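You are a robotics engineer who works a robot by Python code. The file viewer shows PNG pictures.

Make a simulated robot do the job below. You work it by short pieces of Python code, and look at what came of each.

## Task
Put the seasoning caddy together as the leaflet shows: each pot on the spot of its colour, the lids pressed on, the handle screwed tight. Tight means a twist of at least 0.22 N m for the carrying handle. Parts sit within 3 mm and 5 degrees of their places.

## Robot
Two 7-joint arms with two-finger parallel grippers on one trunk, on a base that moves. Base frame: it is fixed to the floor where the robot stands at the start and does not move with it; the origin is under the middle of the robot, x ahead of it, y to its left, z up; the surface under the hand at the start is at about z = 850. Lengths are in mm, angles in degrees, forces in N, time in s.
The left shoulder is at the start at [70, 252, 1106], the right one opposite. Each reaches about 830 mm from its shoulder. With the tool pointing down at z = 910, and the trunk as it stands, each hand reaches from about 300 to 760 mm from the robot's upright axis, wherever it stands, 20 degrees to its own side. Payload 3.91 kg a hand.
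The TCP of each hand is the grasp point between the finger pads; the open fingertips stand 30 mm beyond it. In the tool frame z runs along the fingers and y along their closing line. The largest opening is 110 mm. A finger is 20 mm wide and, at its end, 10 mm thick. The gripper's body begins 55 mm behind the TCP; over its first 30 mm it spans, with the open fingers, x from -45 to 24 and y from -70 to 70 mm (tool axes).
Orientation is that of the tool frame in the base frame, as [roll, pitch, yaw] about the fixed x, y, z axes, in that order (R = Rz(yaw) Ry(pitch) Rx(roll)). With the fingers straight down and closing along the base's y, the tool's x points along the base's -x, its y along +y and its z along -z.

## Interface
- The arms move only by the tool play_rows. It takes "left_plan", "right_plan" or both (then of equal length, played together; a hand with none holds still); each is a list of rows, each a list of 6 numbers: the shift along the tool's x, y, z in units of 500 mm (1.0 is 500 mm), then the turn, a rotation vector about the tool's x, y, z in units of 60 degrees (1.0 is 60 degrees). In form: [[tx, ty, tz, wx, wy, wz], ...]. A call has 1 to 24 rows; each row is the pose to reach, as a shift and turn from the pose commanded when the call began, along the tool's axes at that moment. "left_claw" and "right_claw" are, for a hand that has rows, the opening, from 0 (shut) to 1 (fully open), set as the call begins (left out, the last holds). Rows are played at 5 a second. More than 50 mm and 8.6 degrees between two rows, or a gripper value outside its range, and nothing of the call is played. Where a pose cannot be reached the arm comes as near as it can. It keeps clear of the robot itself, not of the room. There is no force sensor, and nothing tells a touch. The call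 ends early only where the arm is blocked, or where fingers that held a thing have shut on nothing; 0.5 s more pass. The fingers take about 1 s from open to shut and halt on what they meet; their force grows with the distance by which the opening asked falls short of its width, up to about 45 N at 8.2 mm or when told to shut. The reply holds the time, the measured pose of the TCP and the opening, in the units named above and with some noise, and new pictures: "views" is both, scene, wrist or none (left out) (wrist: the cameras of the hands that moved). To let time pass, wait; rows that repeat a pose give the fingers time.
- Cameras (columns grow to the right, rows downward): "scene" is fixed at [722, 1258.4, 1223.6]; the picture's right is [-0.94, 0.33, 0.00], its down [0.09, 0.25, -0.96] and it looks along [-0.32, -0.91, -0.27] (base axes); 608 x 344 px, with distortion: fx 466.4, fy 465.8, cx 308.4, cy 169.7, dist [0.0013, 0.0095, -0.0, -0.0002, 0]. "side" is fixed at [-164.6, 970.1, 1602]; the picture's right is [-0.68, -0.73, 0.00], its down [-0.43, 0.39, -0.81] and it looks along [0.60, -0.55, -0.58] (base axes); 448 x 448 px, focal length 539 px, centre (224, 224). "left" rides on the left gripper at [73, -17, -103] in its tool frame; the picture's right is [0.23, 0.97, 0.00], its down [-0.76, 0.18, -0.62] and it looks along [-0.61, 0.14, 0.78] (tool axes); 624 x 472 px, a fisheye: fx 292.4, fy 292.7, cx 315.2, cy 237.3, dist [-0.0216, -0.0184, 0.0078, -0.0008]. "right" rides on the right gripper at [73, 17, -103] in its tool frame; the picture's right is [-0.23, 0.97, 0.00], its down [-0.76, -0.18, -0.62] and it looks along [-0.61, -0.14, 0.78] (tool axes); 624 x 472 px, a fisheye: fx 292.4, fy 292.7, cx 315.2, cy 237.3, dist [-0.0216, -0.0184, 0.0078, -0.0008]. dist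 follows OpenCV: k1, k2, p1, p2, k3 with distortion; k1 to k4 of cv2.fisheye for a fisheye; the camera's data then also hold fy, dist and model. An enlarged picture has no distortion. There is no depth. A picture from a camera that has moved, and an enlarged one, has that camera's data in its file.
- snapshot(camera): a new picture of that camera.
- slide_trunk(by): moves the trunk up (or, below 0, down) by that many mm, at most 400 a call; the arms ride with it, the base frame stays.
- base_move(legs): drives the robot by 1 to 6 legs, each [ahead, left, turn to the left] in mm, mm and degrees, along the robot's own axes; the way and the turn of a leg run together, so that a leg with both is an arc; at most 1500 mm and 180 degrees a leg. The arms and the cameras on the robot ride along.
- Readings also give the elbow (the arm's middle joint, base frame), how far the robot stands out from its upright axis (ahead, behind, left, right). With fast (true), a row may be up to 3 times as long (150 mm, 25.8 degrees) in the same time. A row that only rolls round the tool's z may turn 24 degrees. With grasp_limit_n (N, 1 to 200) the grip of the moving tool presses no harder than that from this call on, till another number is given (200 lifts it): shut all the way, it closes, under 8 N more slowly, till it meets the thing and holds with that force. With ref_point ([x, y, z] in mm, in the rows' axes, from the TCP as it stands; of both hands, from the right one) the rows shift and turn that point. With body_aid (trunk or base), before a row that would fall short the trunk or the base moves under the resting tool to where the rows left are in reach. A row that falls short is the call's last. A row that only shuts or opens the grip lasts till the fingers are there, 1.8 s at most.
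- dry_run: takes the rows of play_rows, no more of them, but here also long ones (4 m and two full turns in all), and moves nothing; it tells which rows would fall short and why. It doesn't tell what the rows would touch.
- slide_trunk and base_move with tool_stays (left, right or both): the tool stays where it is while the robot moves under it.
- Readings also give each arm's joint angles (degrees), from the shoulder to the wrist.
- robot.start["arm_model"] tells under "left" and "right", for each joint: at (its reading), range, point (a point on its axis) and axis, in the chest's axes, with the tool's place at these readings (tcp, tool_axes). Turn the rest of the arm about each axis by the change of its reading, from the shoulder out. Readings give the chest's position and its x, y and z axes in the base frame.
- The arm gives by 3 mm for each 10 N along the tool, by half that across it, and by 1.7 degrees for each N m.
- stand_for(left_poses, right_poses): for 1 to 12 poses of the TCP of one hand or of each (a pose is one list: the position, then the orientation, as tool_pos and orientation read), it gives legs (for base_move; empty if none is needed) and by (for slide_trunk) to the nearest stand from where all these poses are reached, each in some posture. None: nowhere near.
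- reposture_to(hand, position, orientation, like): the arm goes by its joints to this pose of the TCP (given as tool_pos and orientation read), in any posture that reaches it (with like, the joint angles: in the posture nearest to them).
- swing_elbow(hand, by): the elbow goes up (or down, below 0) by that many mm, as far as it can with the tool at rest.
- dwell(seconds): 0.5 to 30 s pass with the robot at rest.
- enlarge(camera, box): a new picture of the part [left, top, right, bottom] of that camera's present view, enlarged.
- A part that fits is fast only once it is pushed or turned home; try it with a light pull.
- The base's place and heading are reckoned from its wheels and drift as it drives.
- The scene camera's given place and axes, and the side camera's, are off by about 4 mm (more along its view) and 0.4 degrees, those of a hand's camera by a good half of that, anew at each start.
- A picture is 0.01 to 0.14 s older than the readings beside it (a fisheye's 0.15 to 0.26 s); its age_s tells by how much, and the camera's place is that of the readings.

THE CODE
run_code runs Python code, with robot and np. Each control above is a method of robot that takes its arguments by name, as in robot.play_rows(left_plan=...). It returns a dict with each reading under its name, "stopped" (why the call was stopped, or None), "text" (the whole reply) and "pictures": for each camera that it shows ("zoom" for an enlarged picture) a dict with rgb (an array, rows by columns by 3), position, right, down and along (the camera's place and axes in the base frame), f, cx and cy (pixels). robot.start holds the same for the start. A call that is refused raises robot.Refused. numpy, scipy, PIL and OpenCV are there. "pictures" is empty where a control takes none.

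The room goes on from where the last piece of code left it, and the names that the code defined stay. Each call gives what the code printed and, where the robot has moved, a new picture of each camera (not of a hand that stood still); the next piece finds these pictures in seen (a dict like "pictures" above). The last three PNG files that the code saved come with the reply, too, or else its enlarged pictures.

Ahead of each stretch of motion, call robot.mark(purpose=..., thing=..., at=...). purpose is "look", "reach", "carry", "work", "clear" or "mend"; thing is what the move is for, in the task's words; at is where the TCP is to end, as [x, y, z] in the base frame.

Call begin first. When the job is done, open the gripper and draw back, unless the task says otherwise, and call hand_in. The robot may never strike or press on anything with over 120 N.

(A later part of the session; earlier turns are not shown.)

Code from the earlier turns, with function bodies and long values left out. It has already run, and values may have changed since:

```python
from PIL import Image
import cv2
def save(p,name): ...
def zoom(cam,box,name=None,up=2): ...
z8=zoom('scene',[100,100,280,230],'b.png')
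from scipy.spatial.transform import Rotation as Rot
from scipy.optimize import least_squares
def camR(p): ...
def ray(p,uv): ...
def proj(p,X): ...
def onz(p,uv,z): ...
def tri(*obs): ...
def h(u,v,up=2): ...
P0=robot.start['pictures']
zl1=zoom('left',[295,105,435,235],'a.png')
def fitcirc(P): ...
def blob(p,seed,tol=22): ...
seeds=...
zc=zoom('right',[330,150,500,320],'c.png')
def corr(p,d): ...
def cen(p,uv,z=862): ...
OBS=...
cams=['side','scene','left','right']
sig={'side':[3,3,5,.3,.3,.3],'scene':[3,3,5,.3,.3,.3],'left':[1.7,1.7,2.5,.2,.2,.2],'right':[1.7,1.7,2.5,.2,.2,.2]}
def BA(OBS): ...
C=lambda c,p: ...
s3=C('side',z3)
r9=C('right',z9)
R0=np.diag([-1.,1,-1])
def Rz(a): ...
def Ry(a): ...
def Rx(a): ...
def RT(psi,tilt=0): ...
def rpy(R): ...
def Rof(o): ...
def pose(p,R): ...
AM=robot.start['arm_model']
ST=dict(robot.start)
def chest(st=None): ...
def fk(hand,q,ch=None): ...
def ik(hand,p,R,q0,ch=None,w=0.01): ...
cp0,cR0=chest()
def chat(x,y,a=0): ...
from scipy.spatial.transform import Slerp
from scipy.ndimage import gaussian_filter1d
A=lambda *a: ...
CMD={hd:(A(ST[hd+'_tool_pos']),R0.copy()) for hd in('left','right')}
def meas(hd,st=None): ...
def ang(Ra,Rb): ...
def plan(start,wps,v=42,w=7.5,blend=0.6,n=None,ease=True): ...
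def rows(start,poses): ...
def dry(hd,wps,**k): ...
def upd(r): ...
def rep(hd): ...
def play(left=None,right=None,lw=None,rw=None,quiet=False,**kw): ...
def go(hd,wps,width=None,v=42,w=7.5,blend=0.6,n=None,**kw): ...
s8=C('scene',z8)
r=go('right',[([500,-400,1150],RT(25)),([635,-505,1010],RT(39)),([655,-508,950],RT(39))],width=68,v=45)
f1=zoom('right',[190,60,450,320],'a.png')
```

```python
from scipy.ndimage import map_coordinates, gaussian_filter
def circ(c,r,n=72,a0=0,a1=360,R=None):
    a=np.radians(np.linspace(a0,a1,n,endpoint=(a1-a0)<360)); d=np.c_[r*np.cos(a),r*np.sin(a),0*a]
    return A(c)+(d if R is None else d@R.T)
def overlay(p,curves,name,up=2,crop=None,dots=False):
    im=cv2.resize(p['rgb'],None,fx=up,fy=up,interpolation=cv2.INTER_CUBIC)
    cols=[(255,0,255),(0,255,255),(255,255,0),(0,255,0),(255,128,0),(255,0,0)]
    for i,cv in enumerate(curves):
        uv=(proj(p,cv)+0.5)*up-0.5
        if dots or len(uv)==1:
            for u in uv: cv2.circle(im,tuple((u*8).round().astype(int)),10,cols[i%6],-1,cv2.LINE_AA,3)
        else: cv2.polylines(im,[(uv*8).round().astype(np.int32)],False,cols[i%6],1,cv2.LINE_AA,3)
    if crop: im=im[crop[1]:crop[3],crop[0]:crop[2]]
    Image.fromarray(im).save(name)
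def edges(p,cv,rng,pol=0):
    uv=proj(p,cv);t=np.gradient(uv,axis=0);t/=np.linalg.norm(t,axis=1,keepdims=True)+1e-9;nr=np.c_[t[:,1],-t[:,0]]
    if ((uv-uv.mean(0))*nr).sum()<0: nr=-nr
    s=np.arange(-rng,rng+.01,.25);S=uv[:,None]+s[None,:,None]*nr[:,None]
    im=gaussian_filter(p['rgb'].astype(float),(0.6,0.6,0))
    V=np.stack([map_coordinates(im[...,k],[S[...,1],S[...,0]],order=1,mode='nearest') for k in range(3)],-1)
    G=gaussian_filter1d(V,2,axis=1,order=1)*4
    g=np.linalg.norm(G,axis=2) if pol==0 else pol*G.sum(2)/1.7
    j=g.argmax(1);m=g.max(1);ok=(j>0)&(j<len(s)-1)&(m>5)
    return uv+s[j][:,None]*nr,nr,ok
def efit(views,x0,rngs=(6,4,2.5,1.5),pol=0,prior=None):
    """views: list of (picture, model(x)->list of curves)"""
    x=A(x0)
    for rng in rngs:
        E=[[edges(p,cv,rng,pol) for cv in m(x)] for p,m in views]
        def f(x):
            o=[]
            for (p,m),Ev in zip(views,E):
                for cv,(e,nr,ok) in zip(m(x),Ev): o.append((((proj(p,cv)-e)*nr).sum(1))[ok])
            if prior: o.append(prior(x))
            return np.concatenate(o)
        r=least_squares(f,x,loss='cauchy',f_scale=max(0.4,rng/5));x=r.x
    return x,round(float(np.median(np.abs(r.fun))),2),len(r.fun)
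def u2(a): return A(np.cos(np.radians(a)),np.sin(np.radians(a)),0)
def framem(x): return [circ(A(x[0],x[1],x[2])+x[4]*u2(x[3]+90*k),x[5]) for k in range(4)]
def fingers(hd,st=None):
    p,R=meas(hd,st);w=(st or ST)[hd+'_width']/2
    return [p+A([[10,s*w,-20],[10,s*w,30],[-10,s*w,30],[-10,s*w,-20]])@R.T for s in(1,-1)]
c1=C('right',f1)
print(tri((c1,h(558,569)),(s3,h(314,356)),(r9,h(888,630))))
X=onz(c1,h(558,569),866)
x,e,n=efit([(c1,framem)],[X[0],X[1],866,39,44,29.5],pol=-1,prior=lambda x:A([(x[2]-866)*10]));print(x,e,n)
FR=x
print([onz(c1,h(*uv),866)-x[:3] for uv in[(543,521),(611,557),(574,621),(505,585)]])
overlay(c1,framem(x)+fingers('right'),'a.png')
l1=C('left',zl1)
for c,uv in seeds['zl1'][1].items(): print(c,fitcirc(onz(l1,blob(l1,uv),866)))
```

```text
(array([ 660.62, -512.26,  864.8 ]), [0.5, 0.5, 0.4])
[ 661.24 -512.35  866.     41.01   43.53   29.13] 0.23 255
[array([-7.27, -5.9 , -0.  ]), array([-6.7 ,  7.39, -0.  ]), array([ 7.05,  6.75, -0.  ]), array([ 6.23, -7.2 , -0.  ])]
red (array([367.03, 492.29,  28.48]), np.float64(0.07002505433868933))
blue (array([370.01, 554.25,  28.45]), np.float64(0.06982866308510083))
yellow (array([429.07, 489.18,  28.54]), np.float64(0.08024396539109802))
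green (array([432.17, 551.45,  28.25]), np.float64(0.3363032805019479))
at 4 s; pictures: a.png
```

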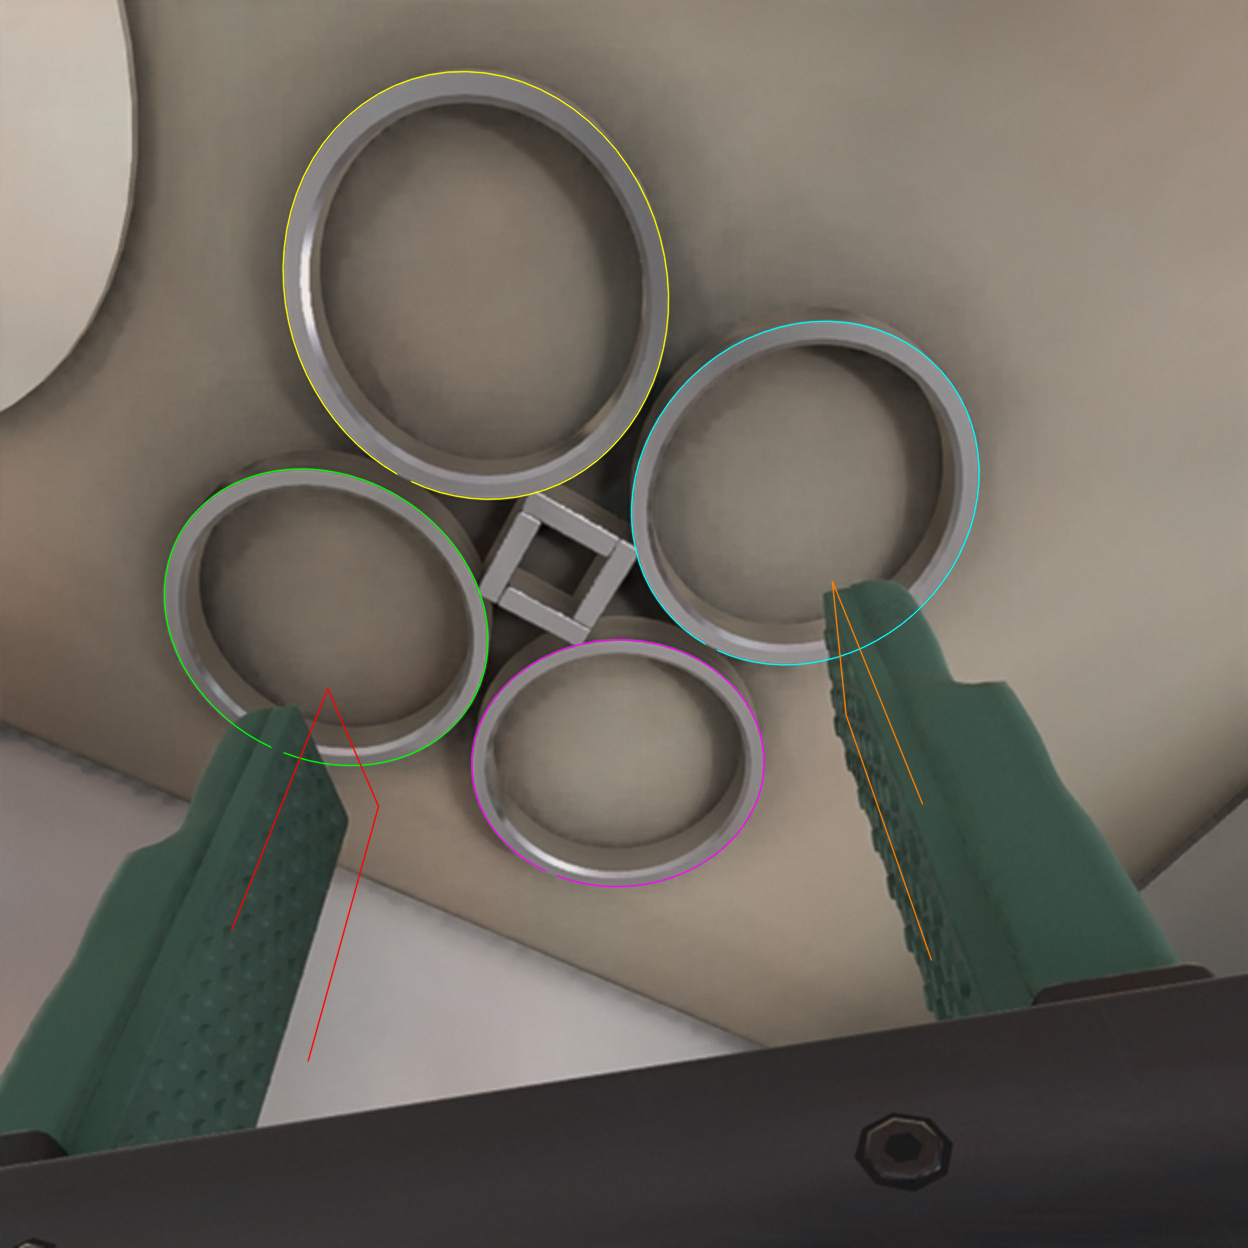

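```python
def sheet(cam,cs,half,name,cols=3,size=416):
    ps=[];ims=[]
    for u,v in cs:
        p=robot.enlarge(camera=cam,box=[int(u-half),int(v-half),int(u+half),int(v+half)])['pictures']['zoom'];ps.append(p)
        ims.append(cv2.resize(p['rgb'],(size,size),interpolation=cv2.INTER_AREA))
    while len(ims)%cols: ims.append(ims[0]*0)
    im=np.vstack([np.hstack(ims[i:i+cols]) for i in range(0,len(ims),cols)])
    im=(255*(im/255.)**0.6).astype(np.uint8)
    Image.fromarray(im).save(name)
    def at(u,v):
        p=ps[int(v//size)*cols+int(u//size)];H,W=p['rgb'].shape[:2]
        return p,((u%size+.5)*W/size-.5,(v%size+.5)*H/size-.5)
    return at
shR=sheet('right',[(125,330),(179,330),(393,306),(487,286),(225,215),(397,185)],32,'a.png')
shL=sheet('left',[(128,277),(213,297),(431,325),(490,327),(185,172),(432,220)],32,'b.png')
STa=dict(ST)
Image.fromarray(cv2.resize(P0['right']['rgb'][140:260,150:490],None,fx=4,fy=4,interpolation=cv2.INTER_CUBIC)).save('c.png')
```

```text
at 4 s; pictures: a.png, b.png, c.png
```

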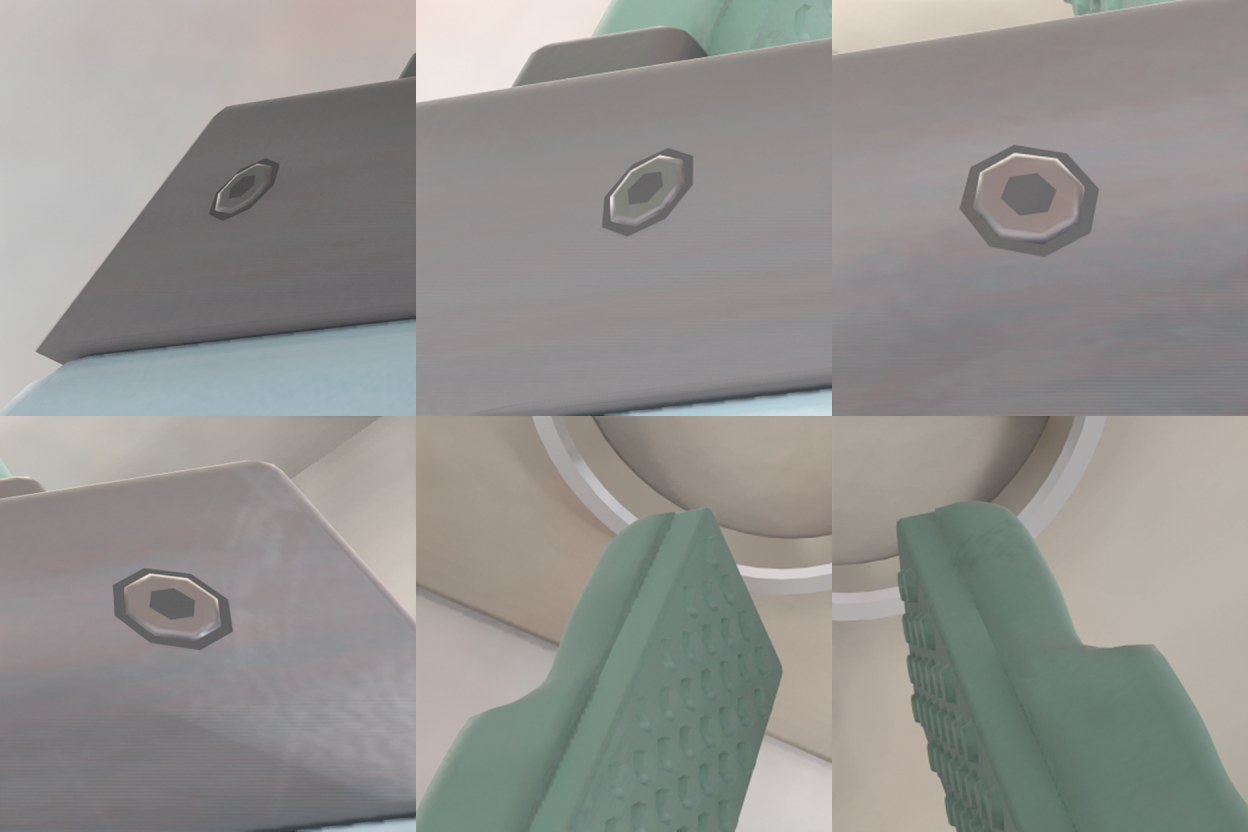

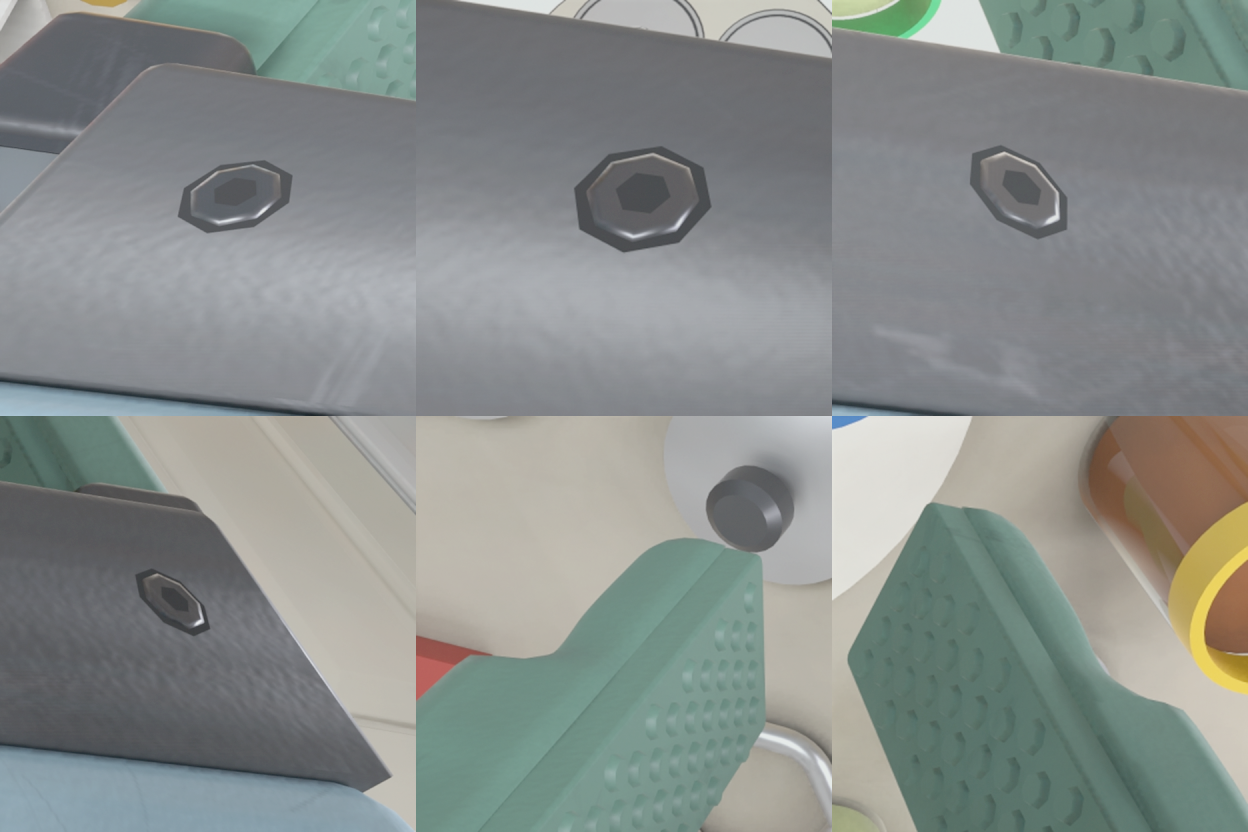

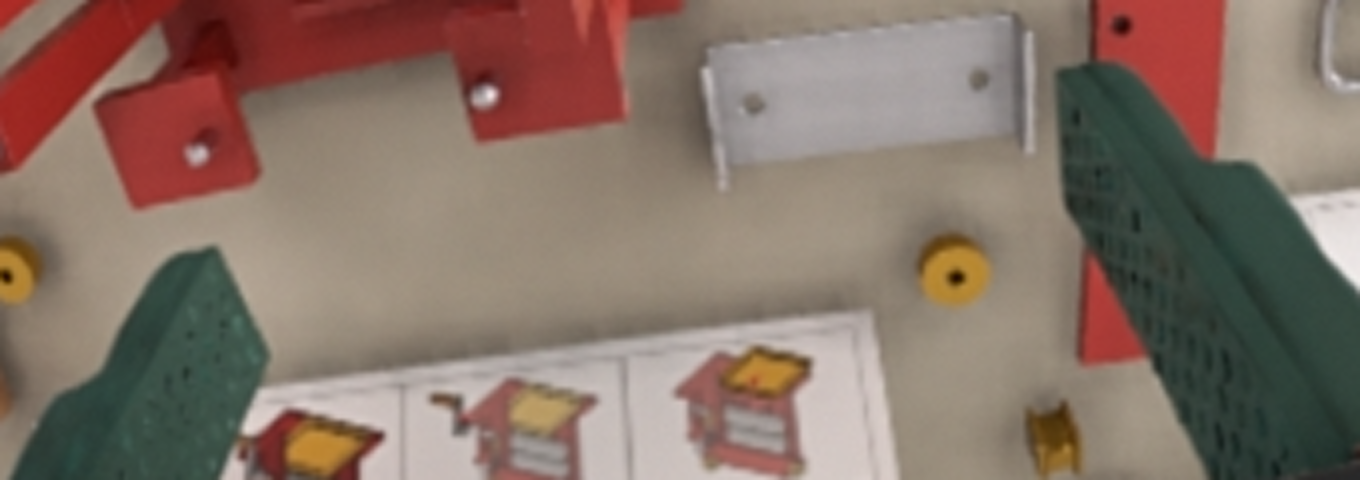

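```python
CT={}
for hd in('left','right'):
    p,R=meas(hd,robot.start);q=P0[hd];CT[hd]=(R.T@(q['position']-p),R.T@camR(q));print(hd,CT[hd][0],CT[hd][1].T.round(4).tolist())
p,R=meas('right',STa);print(R.T@(f1['position']-p),(R.T@camR(f1)).T.round(4).tolist())
def intool(hd,p):
    q=dict(p);q['position']=CT[hd][0];q['right'],q['down'],q['along']=CT[hd][1].T;return q
raw=lambda u,v:(P0['right'],(150+(u+.5)/4-.5,140+(v+.5)/4-.5))
# (hand,(pic,uv),kind,sign y,sign x,width)
GO=[('right',shR(242,186),'s2',-1,1,0),('right',shR(645,188),'s1',-1,1,0),('right',shR(1028.5,194),'s1',1,1,0),('right',shR(172,604),'s2',1,1,0),
('left',shL(235,192),'s2',-1,1,0),('left',shL(643,193),'s1',-1,1,0),('left',shL(1022,187),'s1',1,1,0),('left',shL(175,599),'s2',1,1,0),
('right',shR(36,351),'rc',-1,1,0),('left',shL(392,775),'rc',1,1,0),
('right',shR(709,507),'tip',-1,1,68.5),('right',shR(783,671),'tip',-1,-1,68.5),('right',shR(896,520),'tip',1,1,68.5),
('right',raw(217,245),'tip',-1,1,110.1),('right',raw(270,355),'tip',-1,-1,110.1),('right',(zc,h(536,139)),'tip',1,1,110.1),('right',(zc,h(538,360)),'tip',1,-1,110.1),
('left',shL(762,555),'tip',-1,1,110.1),('left',shL(767,717),'tip',-1,-1,110.1),('left',shL(930,502),'tip',1,1,110.1),('left',shL(847,658),'tip',1,-1,110.1)]
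OBS['frame'].append(('right',f1,h(558,569)))
OBS['bigknob'].append(('right',seen['right'],(122,74)))
def BA2(OBS,GO,extra=None):
    names=list(OBS); X0=[tri(*[(p,uv) for c,p,uv in OBS[n]])[0] for n in names]
    loc=lambda p,uv:(A(p['position']),Rot.from_matrix(camR(p)).as_matrix(),camR(p).T@ray(p,uv)[0])
    W=[(i,c)+loc(p,uv) for i,n in enumerate(names) for c,p,uv in OBS[n]]
    G=[(c,k,sy,sx,w)+loc(intool(c,p),uv) for c,(p,uv),k,sy,sx,w in GO]
    def res(x,show=False):
        D={c:(x[6*i:6*i+3],cv2.Rodrigues(np.radians(x[6*i+3:6*i+6]))[0]) for i,c in enumerate(cams)}; g=x[24:34]; X=x[34:].reshape(-1,3); out=[];E={}
        def err(c,o,R,v,Xi):
            vv=R@D[c][1]@v;vv/=np.linalg.norm(vv);w=Xi-o-R@D[c][0];return w-vv*(w@vv)
        for i,c,o,R,v in W:
            d=err(c,o,R,v,X[i]);out+=list(d/0.5);E.setdefault(names[i],[]).append(round(float(np.linalg.norm(d)),1))
        for c,k,sy,sx,w,o,R,v in G:
            Xi={'s1':A(g[0],sy*g[1],g[3]),'s2':A(g[0],sy*g[2],g[3]),'rc':A(g[4],sy*g[5],g[6]),'tip':A(sx*g[7],sy*(w/2+g[8]),g[9])}[k]
            d=err(c,o,R,v,Xi);out+=list(d/(0.2 if k=='tip' else 0.08));E.setdefault(k,[]).append(round(float(np.linalg.norm(d)),2))
        for i,c in enumerate(cams): out+=list(x[6*i:6*i+6]/sig[c])
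        out+=[(g[7]-9.7)/0.7,(g[8]-.3)/0.7,(g[9]-30)/0.7]
        if show:
            for n,e in E.items(): print(n,X[names.index(n)] if n in names else '',e)
            print('g',g)
        return np.array(out)
    r=least_squares(res,np.r_[np.zeros(24),[22,26,52,-62,22,60,-75,10,0,30],np.ravel(X0)],loss='huber',f_scale=2.5)
    res(r.x,True)
    return {c:r.x[6*i:6*i+6] for i,c in enumerate(cams)},dict(zip(names,r.x[34:].reshape(-1,3)))
CAL,PT=BA2(OBS,GO);print(CAL)
c1=C('right',f1)
x,e,n=efit([(c1,framem)],[*PT['frame'],41,43.7,29.2],pol=-1,prior=lambda x:A([(x[2]-PT['frame'][2])*10]));print(x,e,n);FR=x
overlay(c1,framem(x)+fingers('right'),'a.png')
l1=C('left',zl1)
for c,uv in seeds['zl1'][1].items(): print(c,fitcirc(onz(l1,blob(l1,uv),PT['sred'][2])))
```

```text
left [  72.46  -17.37 -102.33] [[0.2241, 0.9746, 0.0021], [-0.7628, 0.1766, -0.622], [-0.6066, 0.1378, 0.783]]
right [  72.32   17.9  -101.53] [[-0.2247, 0.9745, -0.0025], [-0.7628, -0.1775, -0.6219], [-0.6064, -0.1378, 0.7831]]
[  72.27   17.67 -102.99] [[-0.2265, 0.974, -0.0003], [-0.7612, -0.1773, -0.6239], [-0.6077, -0.141, 0.7816]]
stud [399.89 525.56 920.28] [0.3, 0.2, 0.2]
lidA [404.64 399.86 881.82] [0.1, 0.5, 1.1, 1.0]
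lidB [393.61 312.97 881.99] [0.6, 0.4, 0.2, 0.3]
lidC [367.29 237.99 882.02] [0.3, 0.6, 0.4]
lidD [469.43 664.57 883.2 ] [0.2, 0.2]
ytop [386.77 666.81 922.57] [0.8, 0.6, 0.2]
gtop [540.6  629.91 921.88] [0.4, 0.4]
rtop [527.37 732.47 921.92] [0.2, 0.2]
btop [750.87 171.03 918.69] [0.5, 0.5]
hole [474.28 187.01 859.41] [0.6, 0.4, 0.1, 0.4]
sred [367.53 496.33 863.64] [0.0, 0.0]
sblue [370.56 558.59 863.72] [0.1, 0.1]
sgreen [432.91 555.67 863.75] [0.2, 0.1, 0.1]
syellow [429.92 493.44 863.8 ] [0.2, 0.2, 0.3]
nut [572.22 108.45 867.8 ] [0.4, 0.4]
nut2 [ 472.17 -302.63  866.89] [0.2, 0.2]
frame [ 661.89 -509.57  860.19] [0.4, 0.5, 0.1]
bigknob [ 642.1  -648.03  881.96] [0.8, 0.9, 0.1]
ear [ 551.37 -580.74  891.2 ] [0.4, 0.3, 0.6]
gear [ 623.95 -759.46  893.6 ] [0.2, 0.2]
bolt [ 365.07 -151.08 1048.49] [0.1, 0.1]
plc [459.5  179.09 859.81] [0.1, 0.3, 0.3]
L1tr [ 719.55  257.7  1113.52] [0.3, 0.3]
L1tl [ 740.19  676.88 1115.41] [1.0, 1.0]
L2tl [ 739.91   59.31 1113.43] [0.4, 0.4]
L2tr [ 711.88 -360.62 1113.4 ] [0.0, 0.0]
s2  [0.04, 0.03, 0.08, 0.02]
s1  [0.03, 0.04, 0.05, 0.02]
rc  [0.06, 0.06]
tip  [0.11, 0.28, 0.08, 0.19, 0.39, 0.08, 0.53, 0.1, 0.72, 0.12, 0.21]
g [ 23.45  25.07  45.7  -64.17  22.06  55.69 -73.92   9.6    0.61  29.63]
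{'side': array([ 0.48,  2.31, -4.42, -0.22,  0.03,  0.17]), 'scene': array([ 0.98,  0.37, -3.38, -0.18, -0.07, -0.28]), 'left': array([ 2.33, -0.12,  1.83, -0.27,  0.22,  0.12]), 'right': array([ 2.13, -0.66,  1.99,  0.25,  0.05, -0.14])}
[ 662.38 -509.6   860.19   41.08   44.27   29.63] 0.01 255
red (array([367.52, 496.3 ,  28.6 ]), np.float64(0.0730562046713068))
blue (array([370.52, 558.57,  28.6 ]), np.float64(0.06777852245665272))
yellow (array([429.83, 493.27,  28.67]), np.float64(0.0799921786133666))
green (array([433.01, 555.88,  28.4 ]), np.float64(0.333332670635361))
at 4 s; pictures: a.png
```

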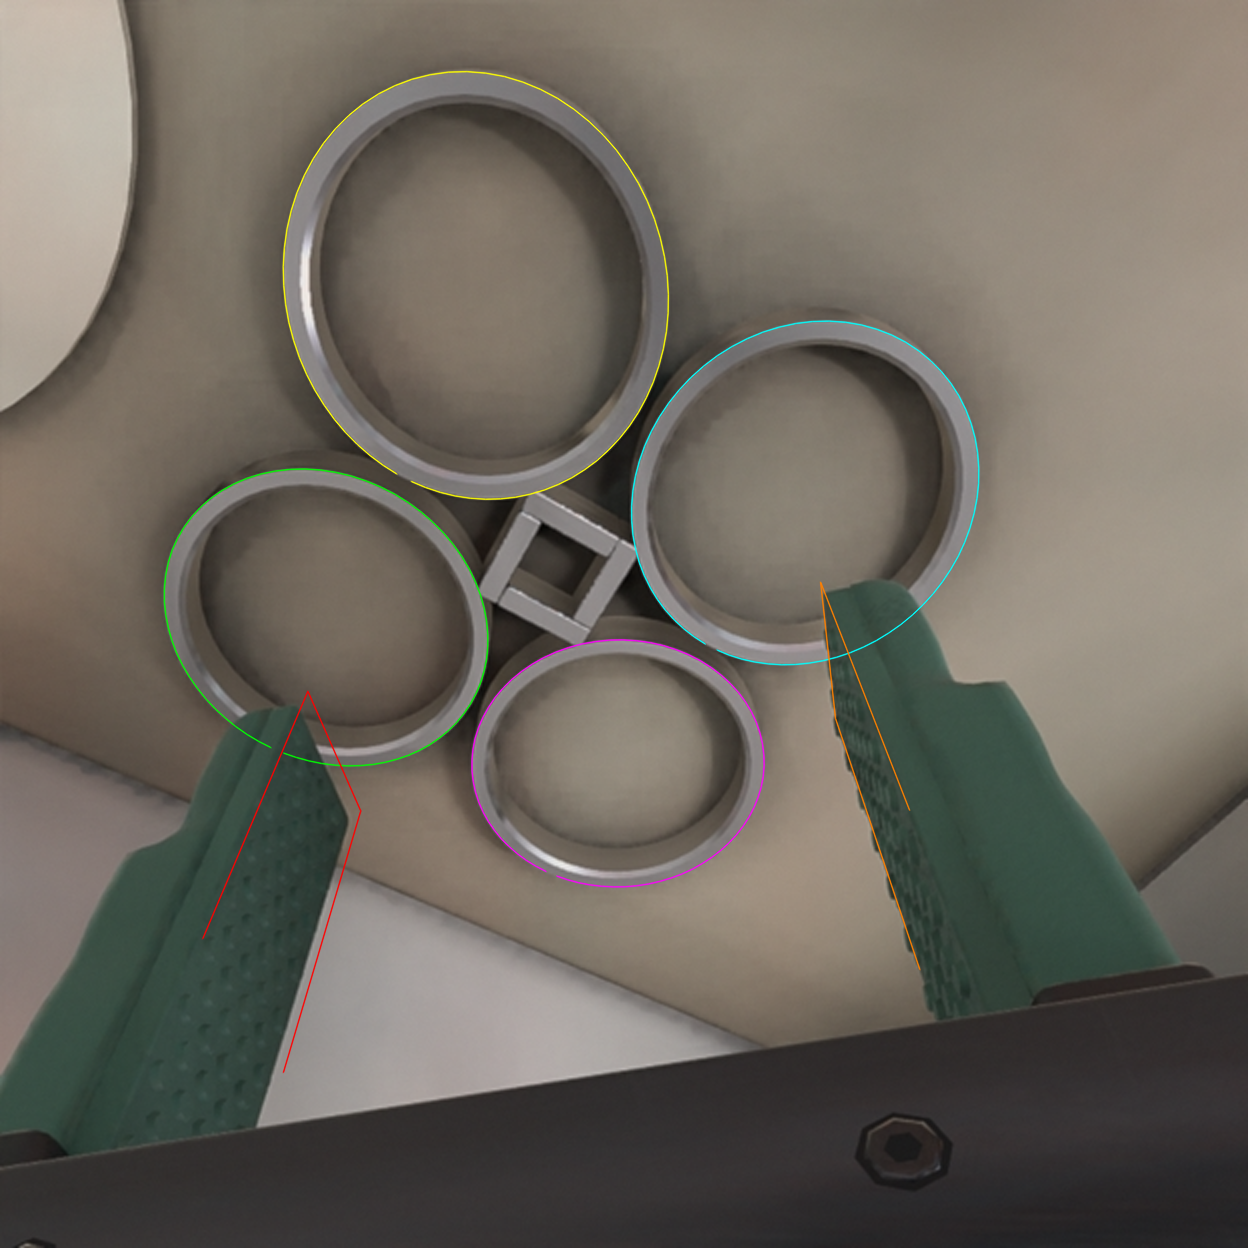

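```python
def toolcam(hd,n=4):
    ps=[robot.snapshot(camera=hd)['pictures'][hd] for i in range(n)]
    Rc=Rot.from_matrix([camR(p) for p in ps]).mean().as_matrix();R=Rc@Rot.from_matrix(CT[hd][1]).as_matrix().T
    return np.mean([p['position'] for p in ps],0)-R@CT[hd][0],R,ps
for hd in('right','left'):
    p,R,ps=toolcam(hd);print(p,rpy(R));print([q['position'] for q in ps],[q['along'].tolist() for q in ps])
print(f1['position'],seen['right']['position'],P0['left']['position'])
dry('right',[([661.8,-509.4,915],RT(41)),([661.8,-509.4,884],RT(41))],v=20)
```

```text
[ 655.96 -508.55  949.35] [-179.65    0.21 -141.01]
[array([ 587.8, -539.9, 1050.5]), array([ 587.8, -539.9, 1050.5]), array([ 587.8, -539.9, 1050.5]), array([ 587.8, -539.9, 1050.5])] [[0.5633, 0.2726, -0.78], [0.5633, 0.2726, -0.78], [0.5633, 0.2726, -0.78], [0.5633, 0.2726, -0.78]]
[ 317.61  433.83 1105.41] [ 179.88    0.01 -179.8 ]
[array([ 245.2,  416. , 1207.7]), array([ 245.2,  416. , 1207.7]), array([ 245.2,  416. , 1207.7]), array([ 245.2,  416. , 1207.7])] [[0.6062, 0.1415, -0.7827], [0.6062, 0.1415, -0.7827], [0.6062, 0.1415, -0.7827], [0.6062, 0.1415, -0.7827]]
[ 587.8 -539.9 1050.5] [ 587.8 -539.9 1050.5] [ 245.3  416.  1207.7]
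5 right hand would fall short: row 4, 5 (row 4: the arm is stretched; short by 16.0 mm and 0.0 degrees; the last pose is in reach with the trunk moved by -50.0 mm; with body_aid the robot looks for a place from which the rows are in reach)
at 4 s; pictures: scene, side
```

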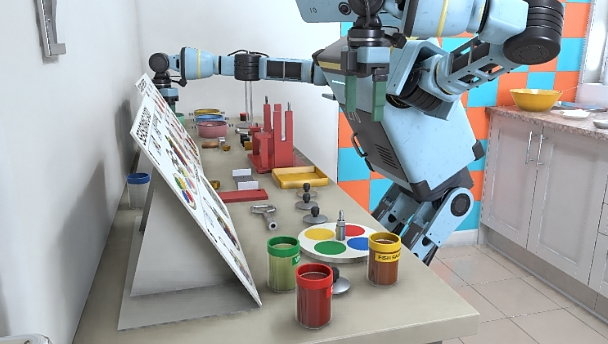

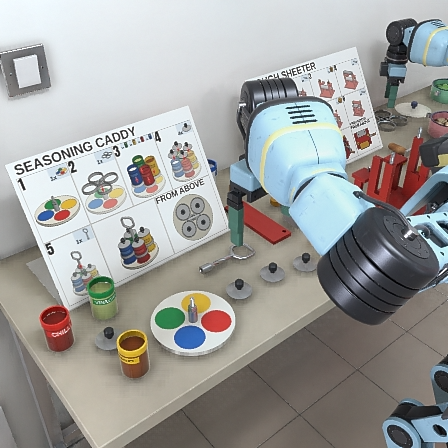

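```python
for hd,s in(('left',-1),('right',1)):
    az=np.radians(13.05);cz=0.7823;sz=np.sqrt(1-cz**2)
    al=A(-sz*np.cos(az),-s*sz*np.sin(az),cz);ri=A(-s*np.sin(az),np.cos(az),0);dn=np.cross(al,ri)
    CT[hd]=(A(72.7,s*16.9,-102.7),np.stack([ri,dn,al],1))
import io,contextlib
with contextlib.redirect_stdout(io.StringIO()) as buf: CAL,PT=BA2(OBS,GO)
print(buf.getvalue()[-330:],CAL)
def tool_of(hd,p):
    R=Rot.from_matrix(camR(p)).as_matrix()@CT[hd][1].T; return A(p['position'])-R@CT[hd][0],R
def toolcam(hd): return tool_of(hd,robot.snapshot(camera=hd)['pictures'][hd])
def fingers(hd,p):
    t,R=tool_of(hd,p);w=ST[hd+'_width']/2
    return [t+A([[10,s*w,-20],[10,s*w,30],[-10,s*w,30],[-10,s*w,-20]])@R.T for s in(1,-1)]
def rep(hd):
    p,R=meas(hd);cp,cR=CMD[hd];t,Rt=toolcam(hd)
    print(hd,'read',p,'err',p-cp,np.degrees(Rot.from_matrix(R@cR.T).as_rotvec()),'| cam err',t-cp,np.degrees(Rot.from_matrix(Rt@cR.T).as_rotvec()))
    print('   w',ST[hd+'_width'],'q',A(ST[hd+'_joint angles']).round(0),'elbow',A(ST[hd+'_elbow']).round(0),'t',ST['clock'])
rep('right');rep('left')
robot.mark(purpose="reach",thing="ring frame",at=[662,-510,883])
r=robot.slide_trunk(by=-45);upd(r);print(r['text'])
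for hd in CMD: CMD[hd]=(CMD[hd][0]+[0,0,-45],CMD[hd][1]);rep(hd)
f2=zoom('right',[150,40,470,360]);c2=C('right',f2)
x,e,n=efit([(c2,framem)],FR,rngs=(10,6,4,2.5,1.5),pol=-1,prior=lambda x:A([(x[4]-44.1)*30]));print(x,e,n);FR=x
print(efit([(C('right',f1),framem)],FR,pol=-1,prior=lambda x:A([(x[4]-44.1)*30])))
overlay(c2,framem(x)+fingers('right',f2),'a.png')
```

```text
4.61 1114.9 ] [0.9, 0.9]
L2tl [ 738.27   59.85 1112.65] [0.4, 0.4]
L2tr [ 710.09 -357.91 1112.47] [0.0, 0.0]
s2  [0.02, 0.08, 0.03, 0.03]
s1  [0.04, 0.07, 0.04, 0.03]
rc  [0.07, 0.07]
tip  [0.08, 0.26, 0.12, 0.23, 0.42, 0.05, 0.52, 0.16, 0.67, 0.12, 0.23]
g [ 22.7   25.41  46.3  -63.66  21.32  56.43 -73.63   9.57   0.54  29.48]
 {'side': array([ 1.07,  0.5 ,  0.14, -0.3 ,  0.05,  0.16]), 'scene': array([ 0.01, -0.29,  1.15, -0.18, -0.01, -0.36]), 'left': array([ 1.36, -0.28,  2.32, -0.25,  0.22,  0.12]), 'right': array([ 3.74, -1.28,  3.13,  0.31,  0.01, -0.12])}
right read [ 655.4 -508.2  947.7] err [ 0.4 -0.2 -2.3] [-0.09 -0.2   0.1 ] | cam err [ 0.36  0.71 -1.92] [-0.04 -0.26  0.06]
   w 68.5 q [123.  34. -92.  22.  91. -92. -51.] elbow [ 362. -414. 1123.] t 4.2
left read [ 317.6  433.9 1105.4] err [-0.1  0.1  0. ] [0.1 0.  0.2] | cam err [ 0.11 -0.8  -0.44] [-0.01  0.03  0.1 ]
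   w 110.1 q [ 55. 113.  -2. 123. 121. -98.  29.] elbow [  42.  558. 1237.] t 4.2
clock: 5.4
left_tool_pos: [317.5, 433.9, 1060.2]
left_orientation: [179.9, -0.1, -179.8]
left_width: 110.1
left_joint angles: [60.6, 112.5, -4.3, 123.7, 121.1, -99.1, 29.7]
left_elbow: [42.1, 559.4, 1187.4]
right_tool_pos: [655.1, -508.4, 906.0]
right_orientation: [-179.9, 0.1, -140.9]
right_width: 68.5
right_joint angles: [113.6, 34.8, -43.6, 31.2, 49.9, -103.4, -50.6]
right_elbow: [360.3, -425.0, 1039.0]
trunk travel left (down, up): [-325.0, 189.0]
robot x, y, heading: [-0.7, 2.1, -0.2]
stands out: [709.0, 311.0, 639.0, 567.0]
chest position: [59.8, 0.2, 1073.6]
chest axes: [[0.8459, 0.0, -0.5333], [0.0, 1.0, 0.0], [0.5333, 0.0, 0.8459]]
left read [ 317.5  433.9 1060.2] err [-0.2  0.1 -0.2] [0.1 0.1 0.2] | cam err [0.36 0.59 0.85] [0.1  0.06 0.09]
   w 110.1 q [ 61. 112.  -4. 124. 121. -99.  30.] elbow [  42.  559. 1187.] t 5.4
right read [ 655.1 -508.4  906. ] err [ 0.1 -0.4  1. ] [-0.01 -0.14  0.1 ] | cam err [-0.06  0.03 -1.06] [-0.02 -0.13  0.04]
   w 68.5 q [ 114.   35.  -44.   31.   50. -103.  -51.] elbow [ 360. -425. 1039.] t 5.4
[ 658.81 -507.02  868.03   40.57   44.1    30.26] 0.38 35
(array([ 661.47, -508.37,  859.55,   41.04,   44.1 ,   29.52]), 0.02, 255)
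at 5 s; pictures: scene, right, left, side, a.png
```

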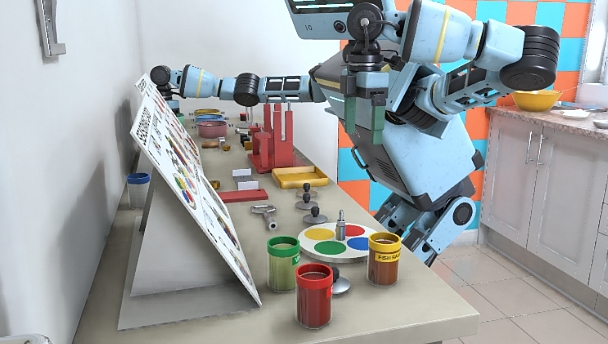

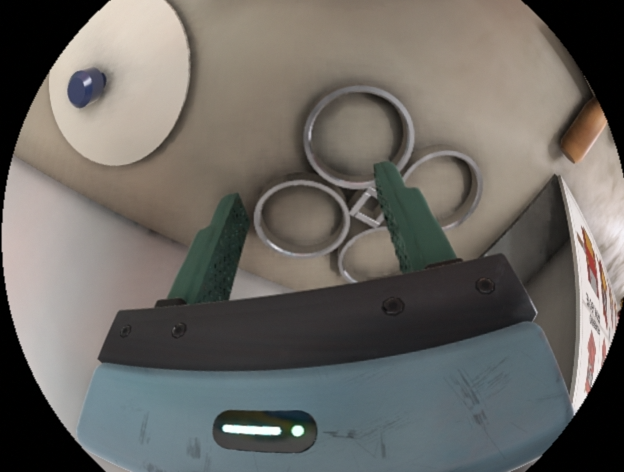

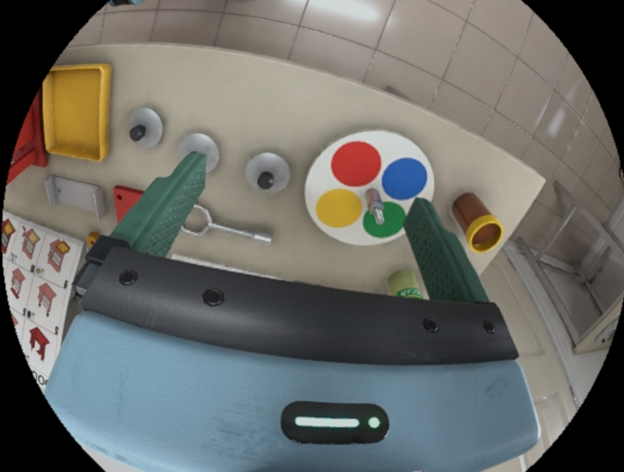

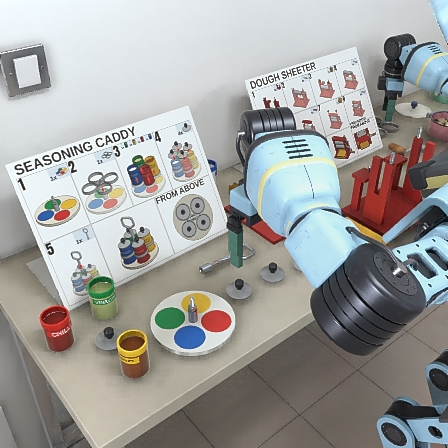

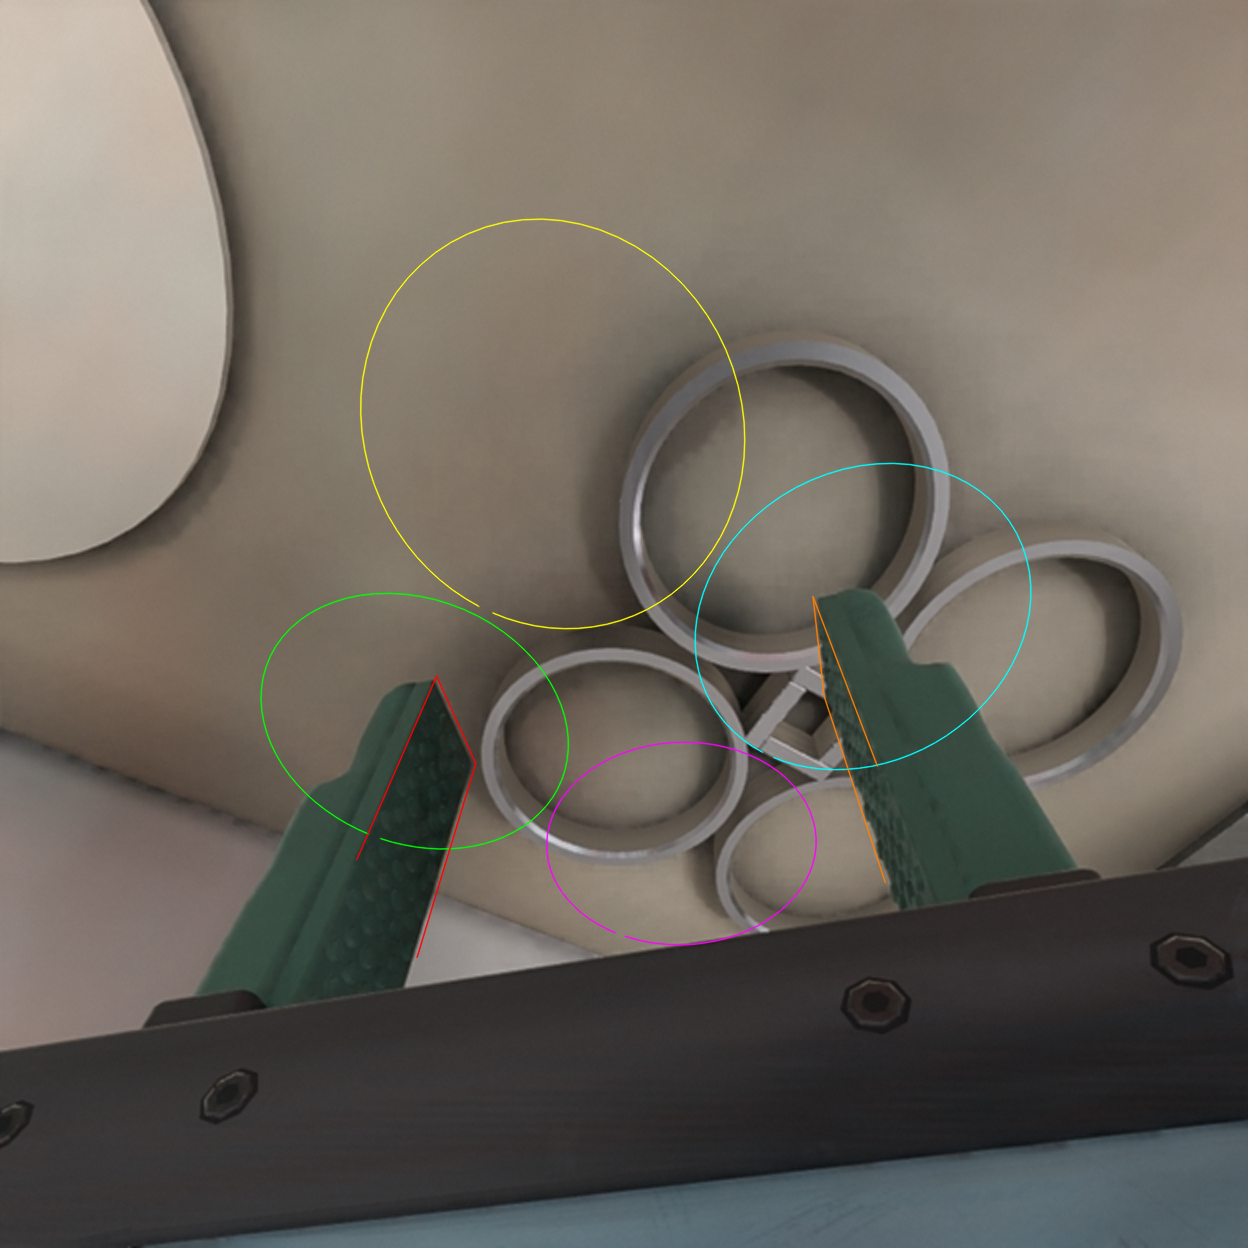

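```python
X=onz(c2,h(816,727),861);Y=onz(c2,h(613,762),861);d=X-Y
x,e,n=efit([(c2,framem)],[X[0],X[1],861,np.degrees(np.arctan2(d[1],d[0]))-90,44.1,29.5],rngs=(8,6,4,2.5,1.5),pol=-1,prior=lambda x:A([(x[4]-44.1)*30]));print(x,e,n);FR=x
overlay(c2,framem(x)+fingers('right',f2),'a.png')
f2s=zoom('side',[355,70,440,155],'b.png')
zq=zoom('side',[330,120,448,238],'c.png')
print(onz(C('right',seen['right']),(82,90),882),PT['bigknob'])
```

```text
[ 655.29 -465.37  858.17   40.4    44.1    29.54] 0.02 168
[ 639.63 -643.62  882.  ] [ 641.57 -646.64  880.61]
at 5 s; pictures: a.png, b.png, c.png
```

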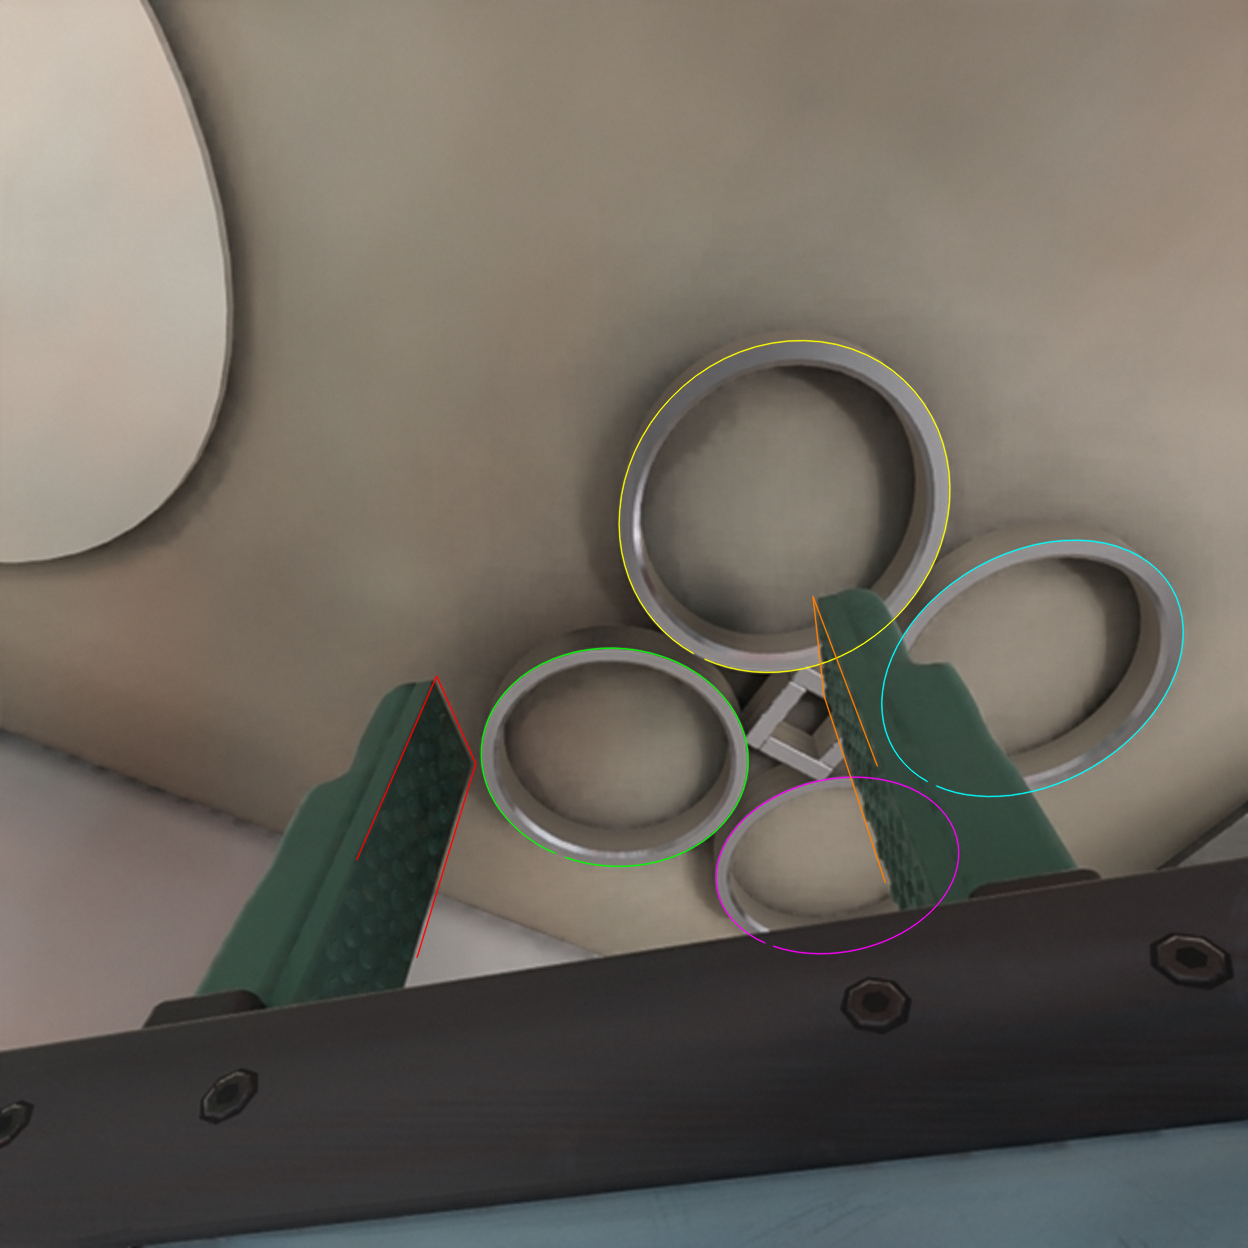

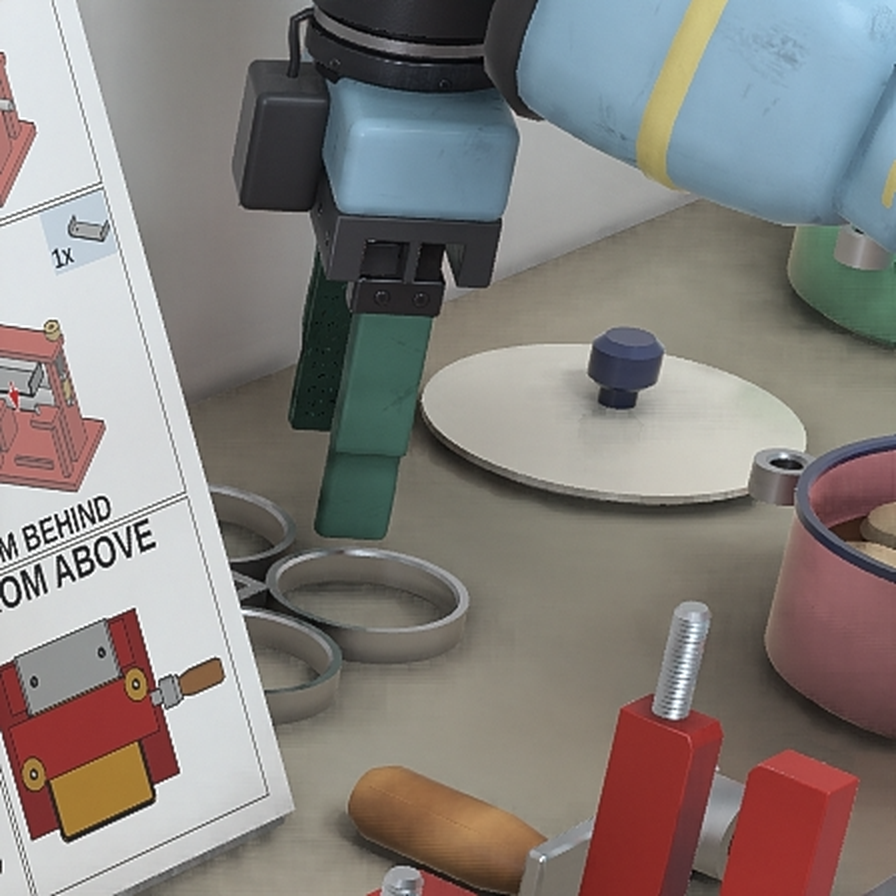

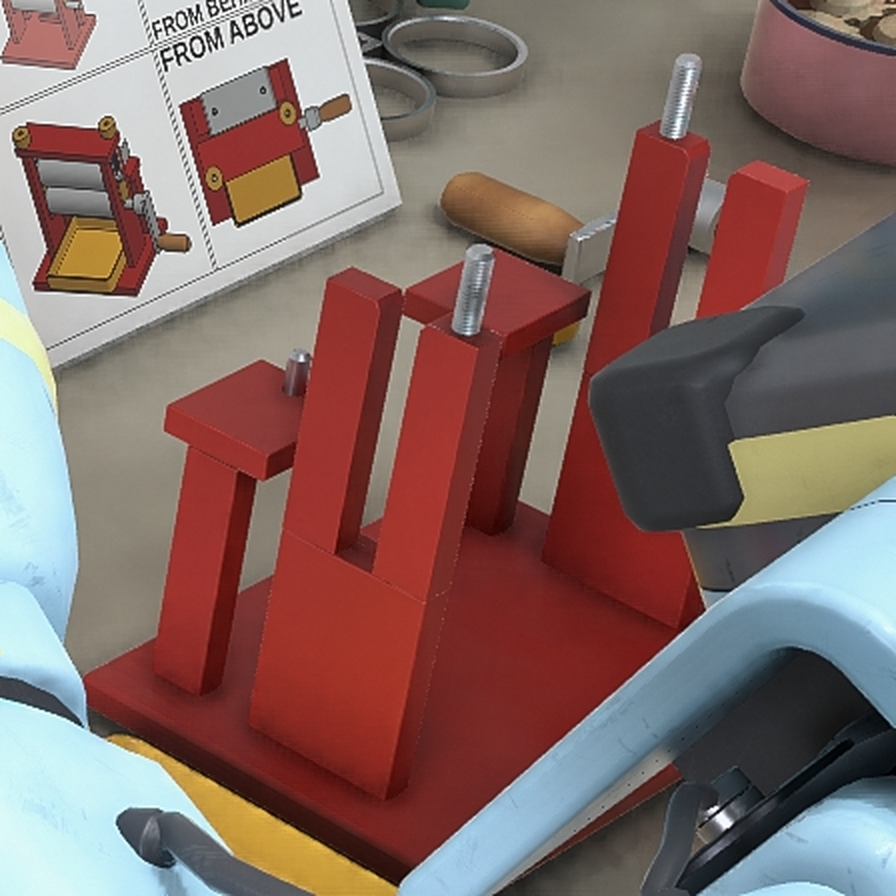

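```python
robot.mark(purpose="reach",thing="ring frame",at=[655.2,-465.4,882])
wp=[([655.2,-465.4,905],RT(40.4),22),([655.2,-465.4,882],RT(40.4),10)]
r=dry('right',wp,blend=0.4)
if 'every row' in r['text']:
    go('right',wp,blend=0.4)
    f3=zoom('right',[150,60,470,380]);c3=C('right',f3)
    x,e,n=efit([(c3,framem)],FR,rngs=(8,6,4,2.5,1.5),pol=-1,prior=lambda x:A([(x[4]-44.1)*30]));print(x,e,n)
    t,R=tool_of('right',f3);rel=R.T@(x[:3]-t);print('in tool',rel)
    overlay(c3,framem(x)+fingers('right',f3),'a.png')
    if e<0.15 and np.hypot(*rel[:2])<1.5 and 20<rel[2]<23.5:
        play(right=[CMD['right']],rw=0,grasp_limit_n=30)
        f4=zoom('right',[150,60,470,380]);c4=C('right',f4)
        x,e,n=efit([(c4,framem)],x,pol=-1,prior=lambda x:A([(x[4]-44.1)*30]));print(x,e,n)
        t,R=tool_of('right',f4);rel=R.T@(x[:3]-t);print('in tool',rel)
        overlay(c4,framem(x)+fingers('right',f4),'a.png')
```

```text
5 every row is in reach
right read [ 655.3 -465.8  889.7] err [ 0.1 -0.4  7.7] [ 0.12 -0.29 -0.1 ] | cam err [ 0.07 -0.49  8.81] [ 0.06 -0.24 -0.21]
   w 68.1 q [ 107.   35.  -42.   43.   52. -106.  -43.] elbow [ 356. -432. 1013.] t 6.7
[ 656.19 -459.6   854.2    41.8    44.1    30.66] 0.43 53
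in tool [-4.62  4.29 36.63]
at 7 s; pictures: scene, right, side, a.png
```

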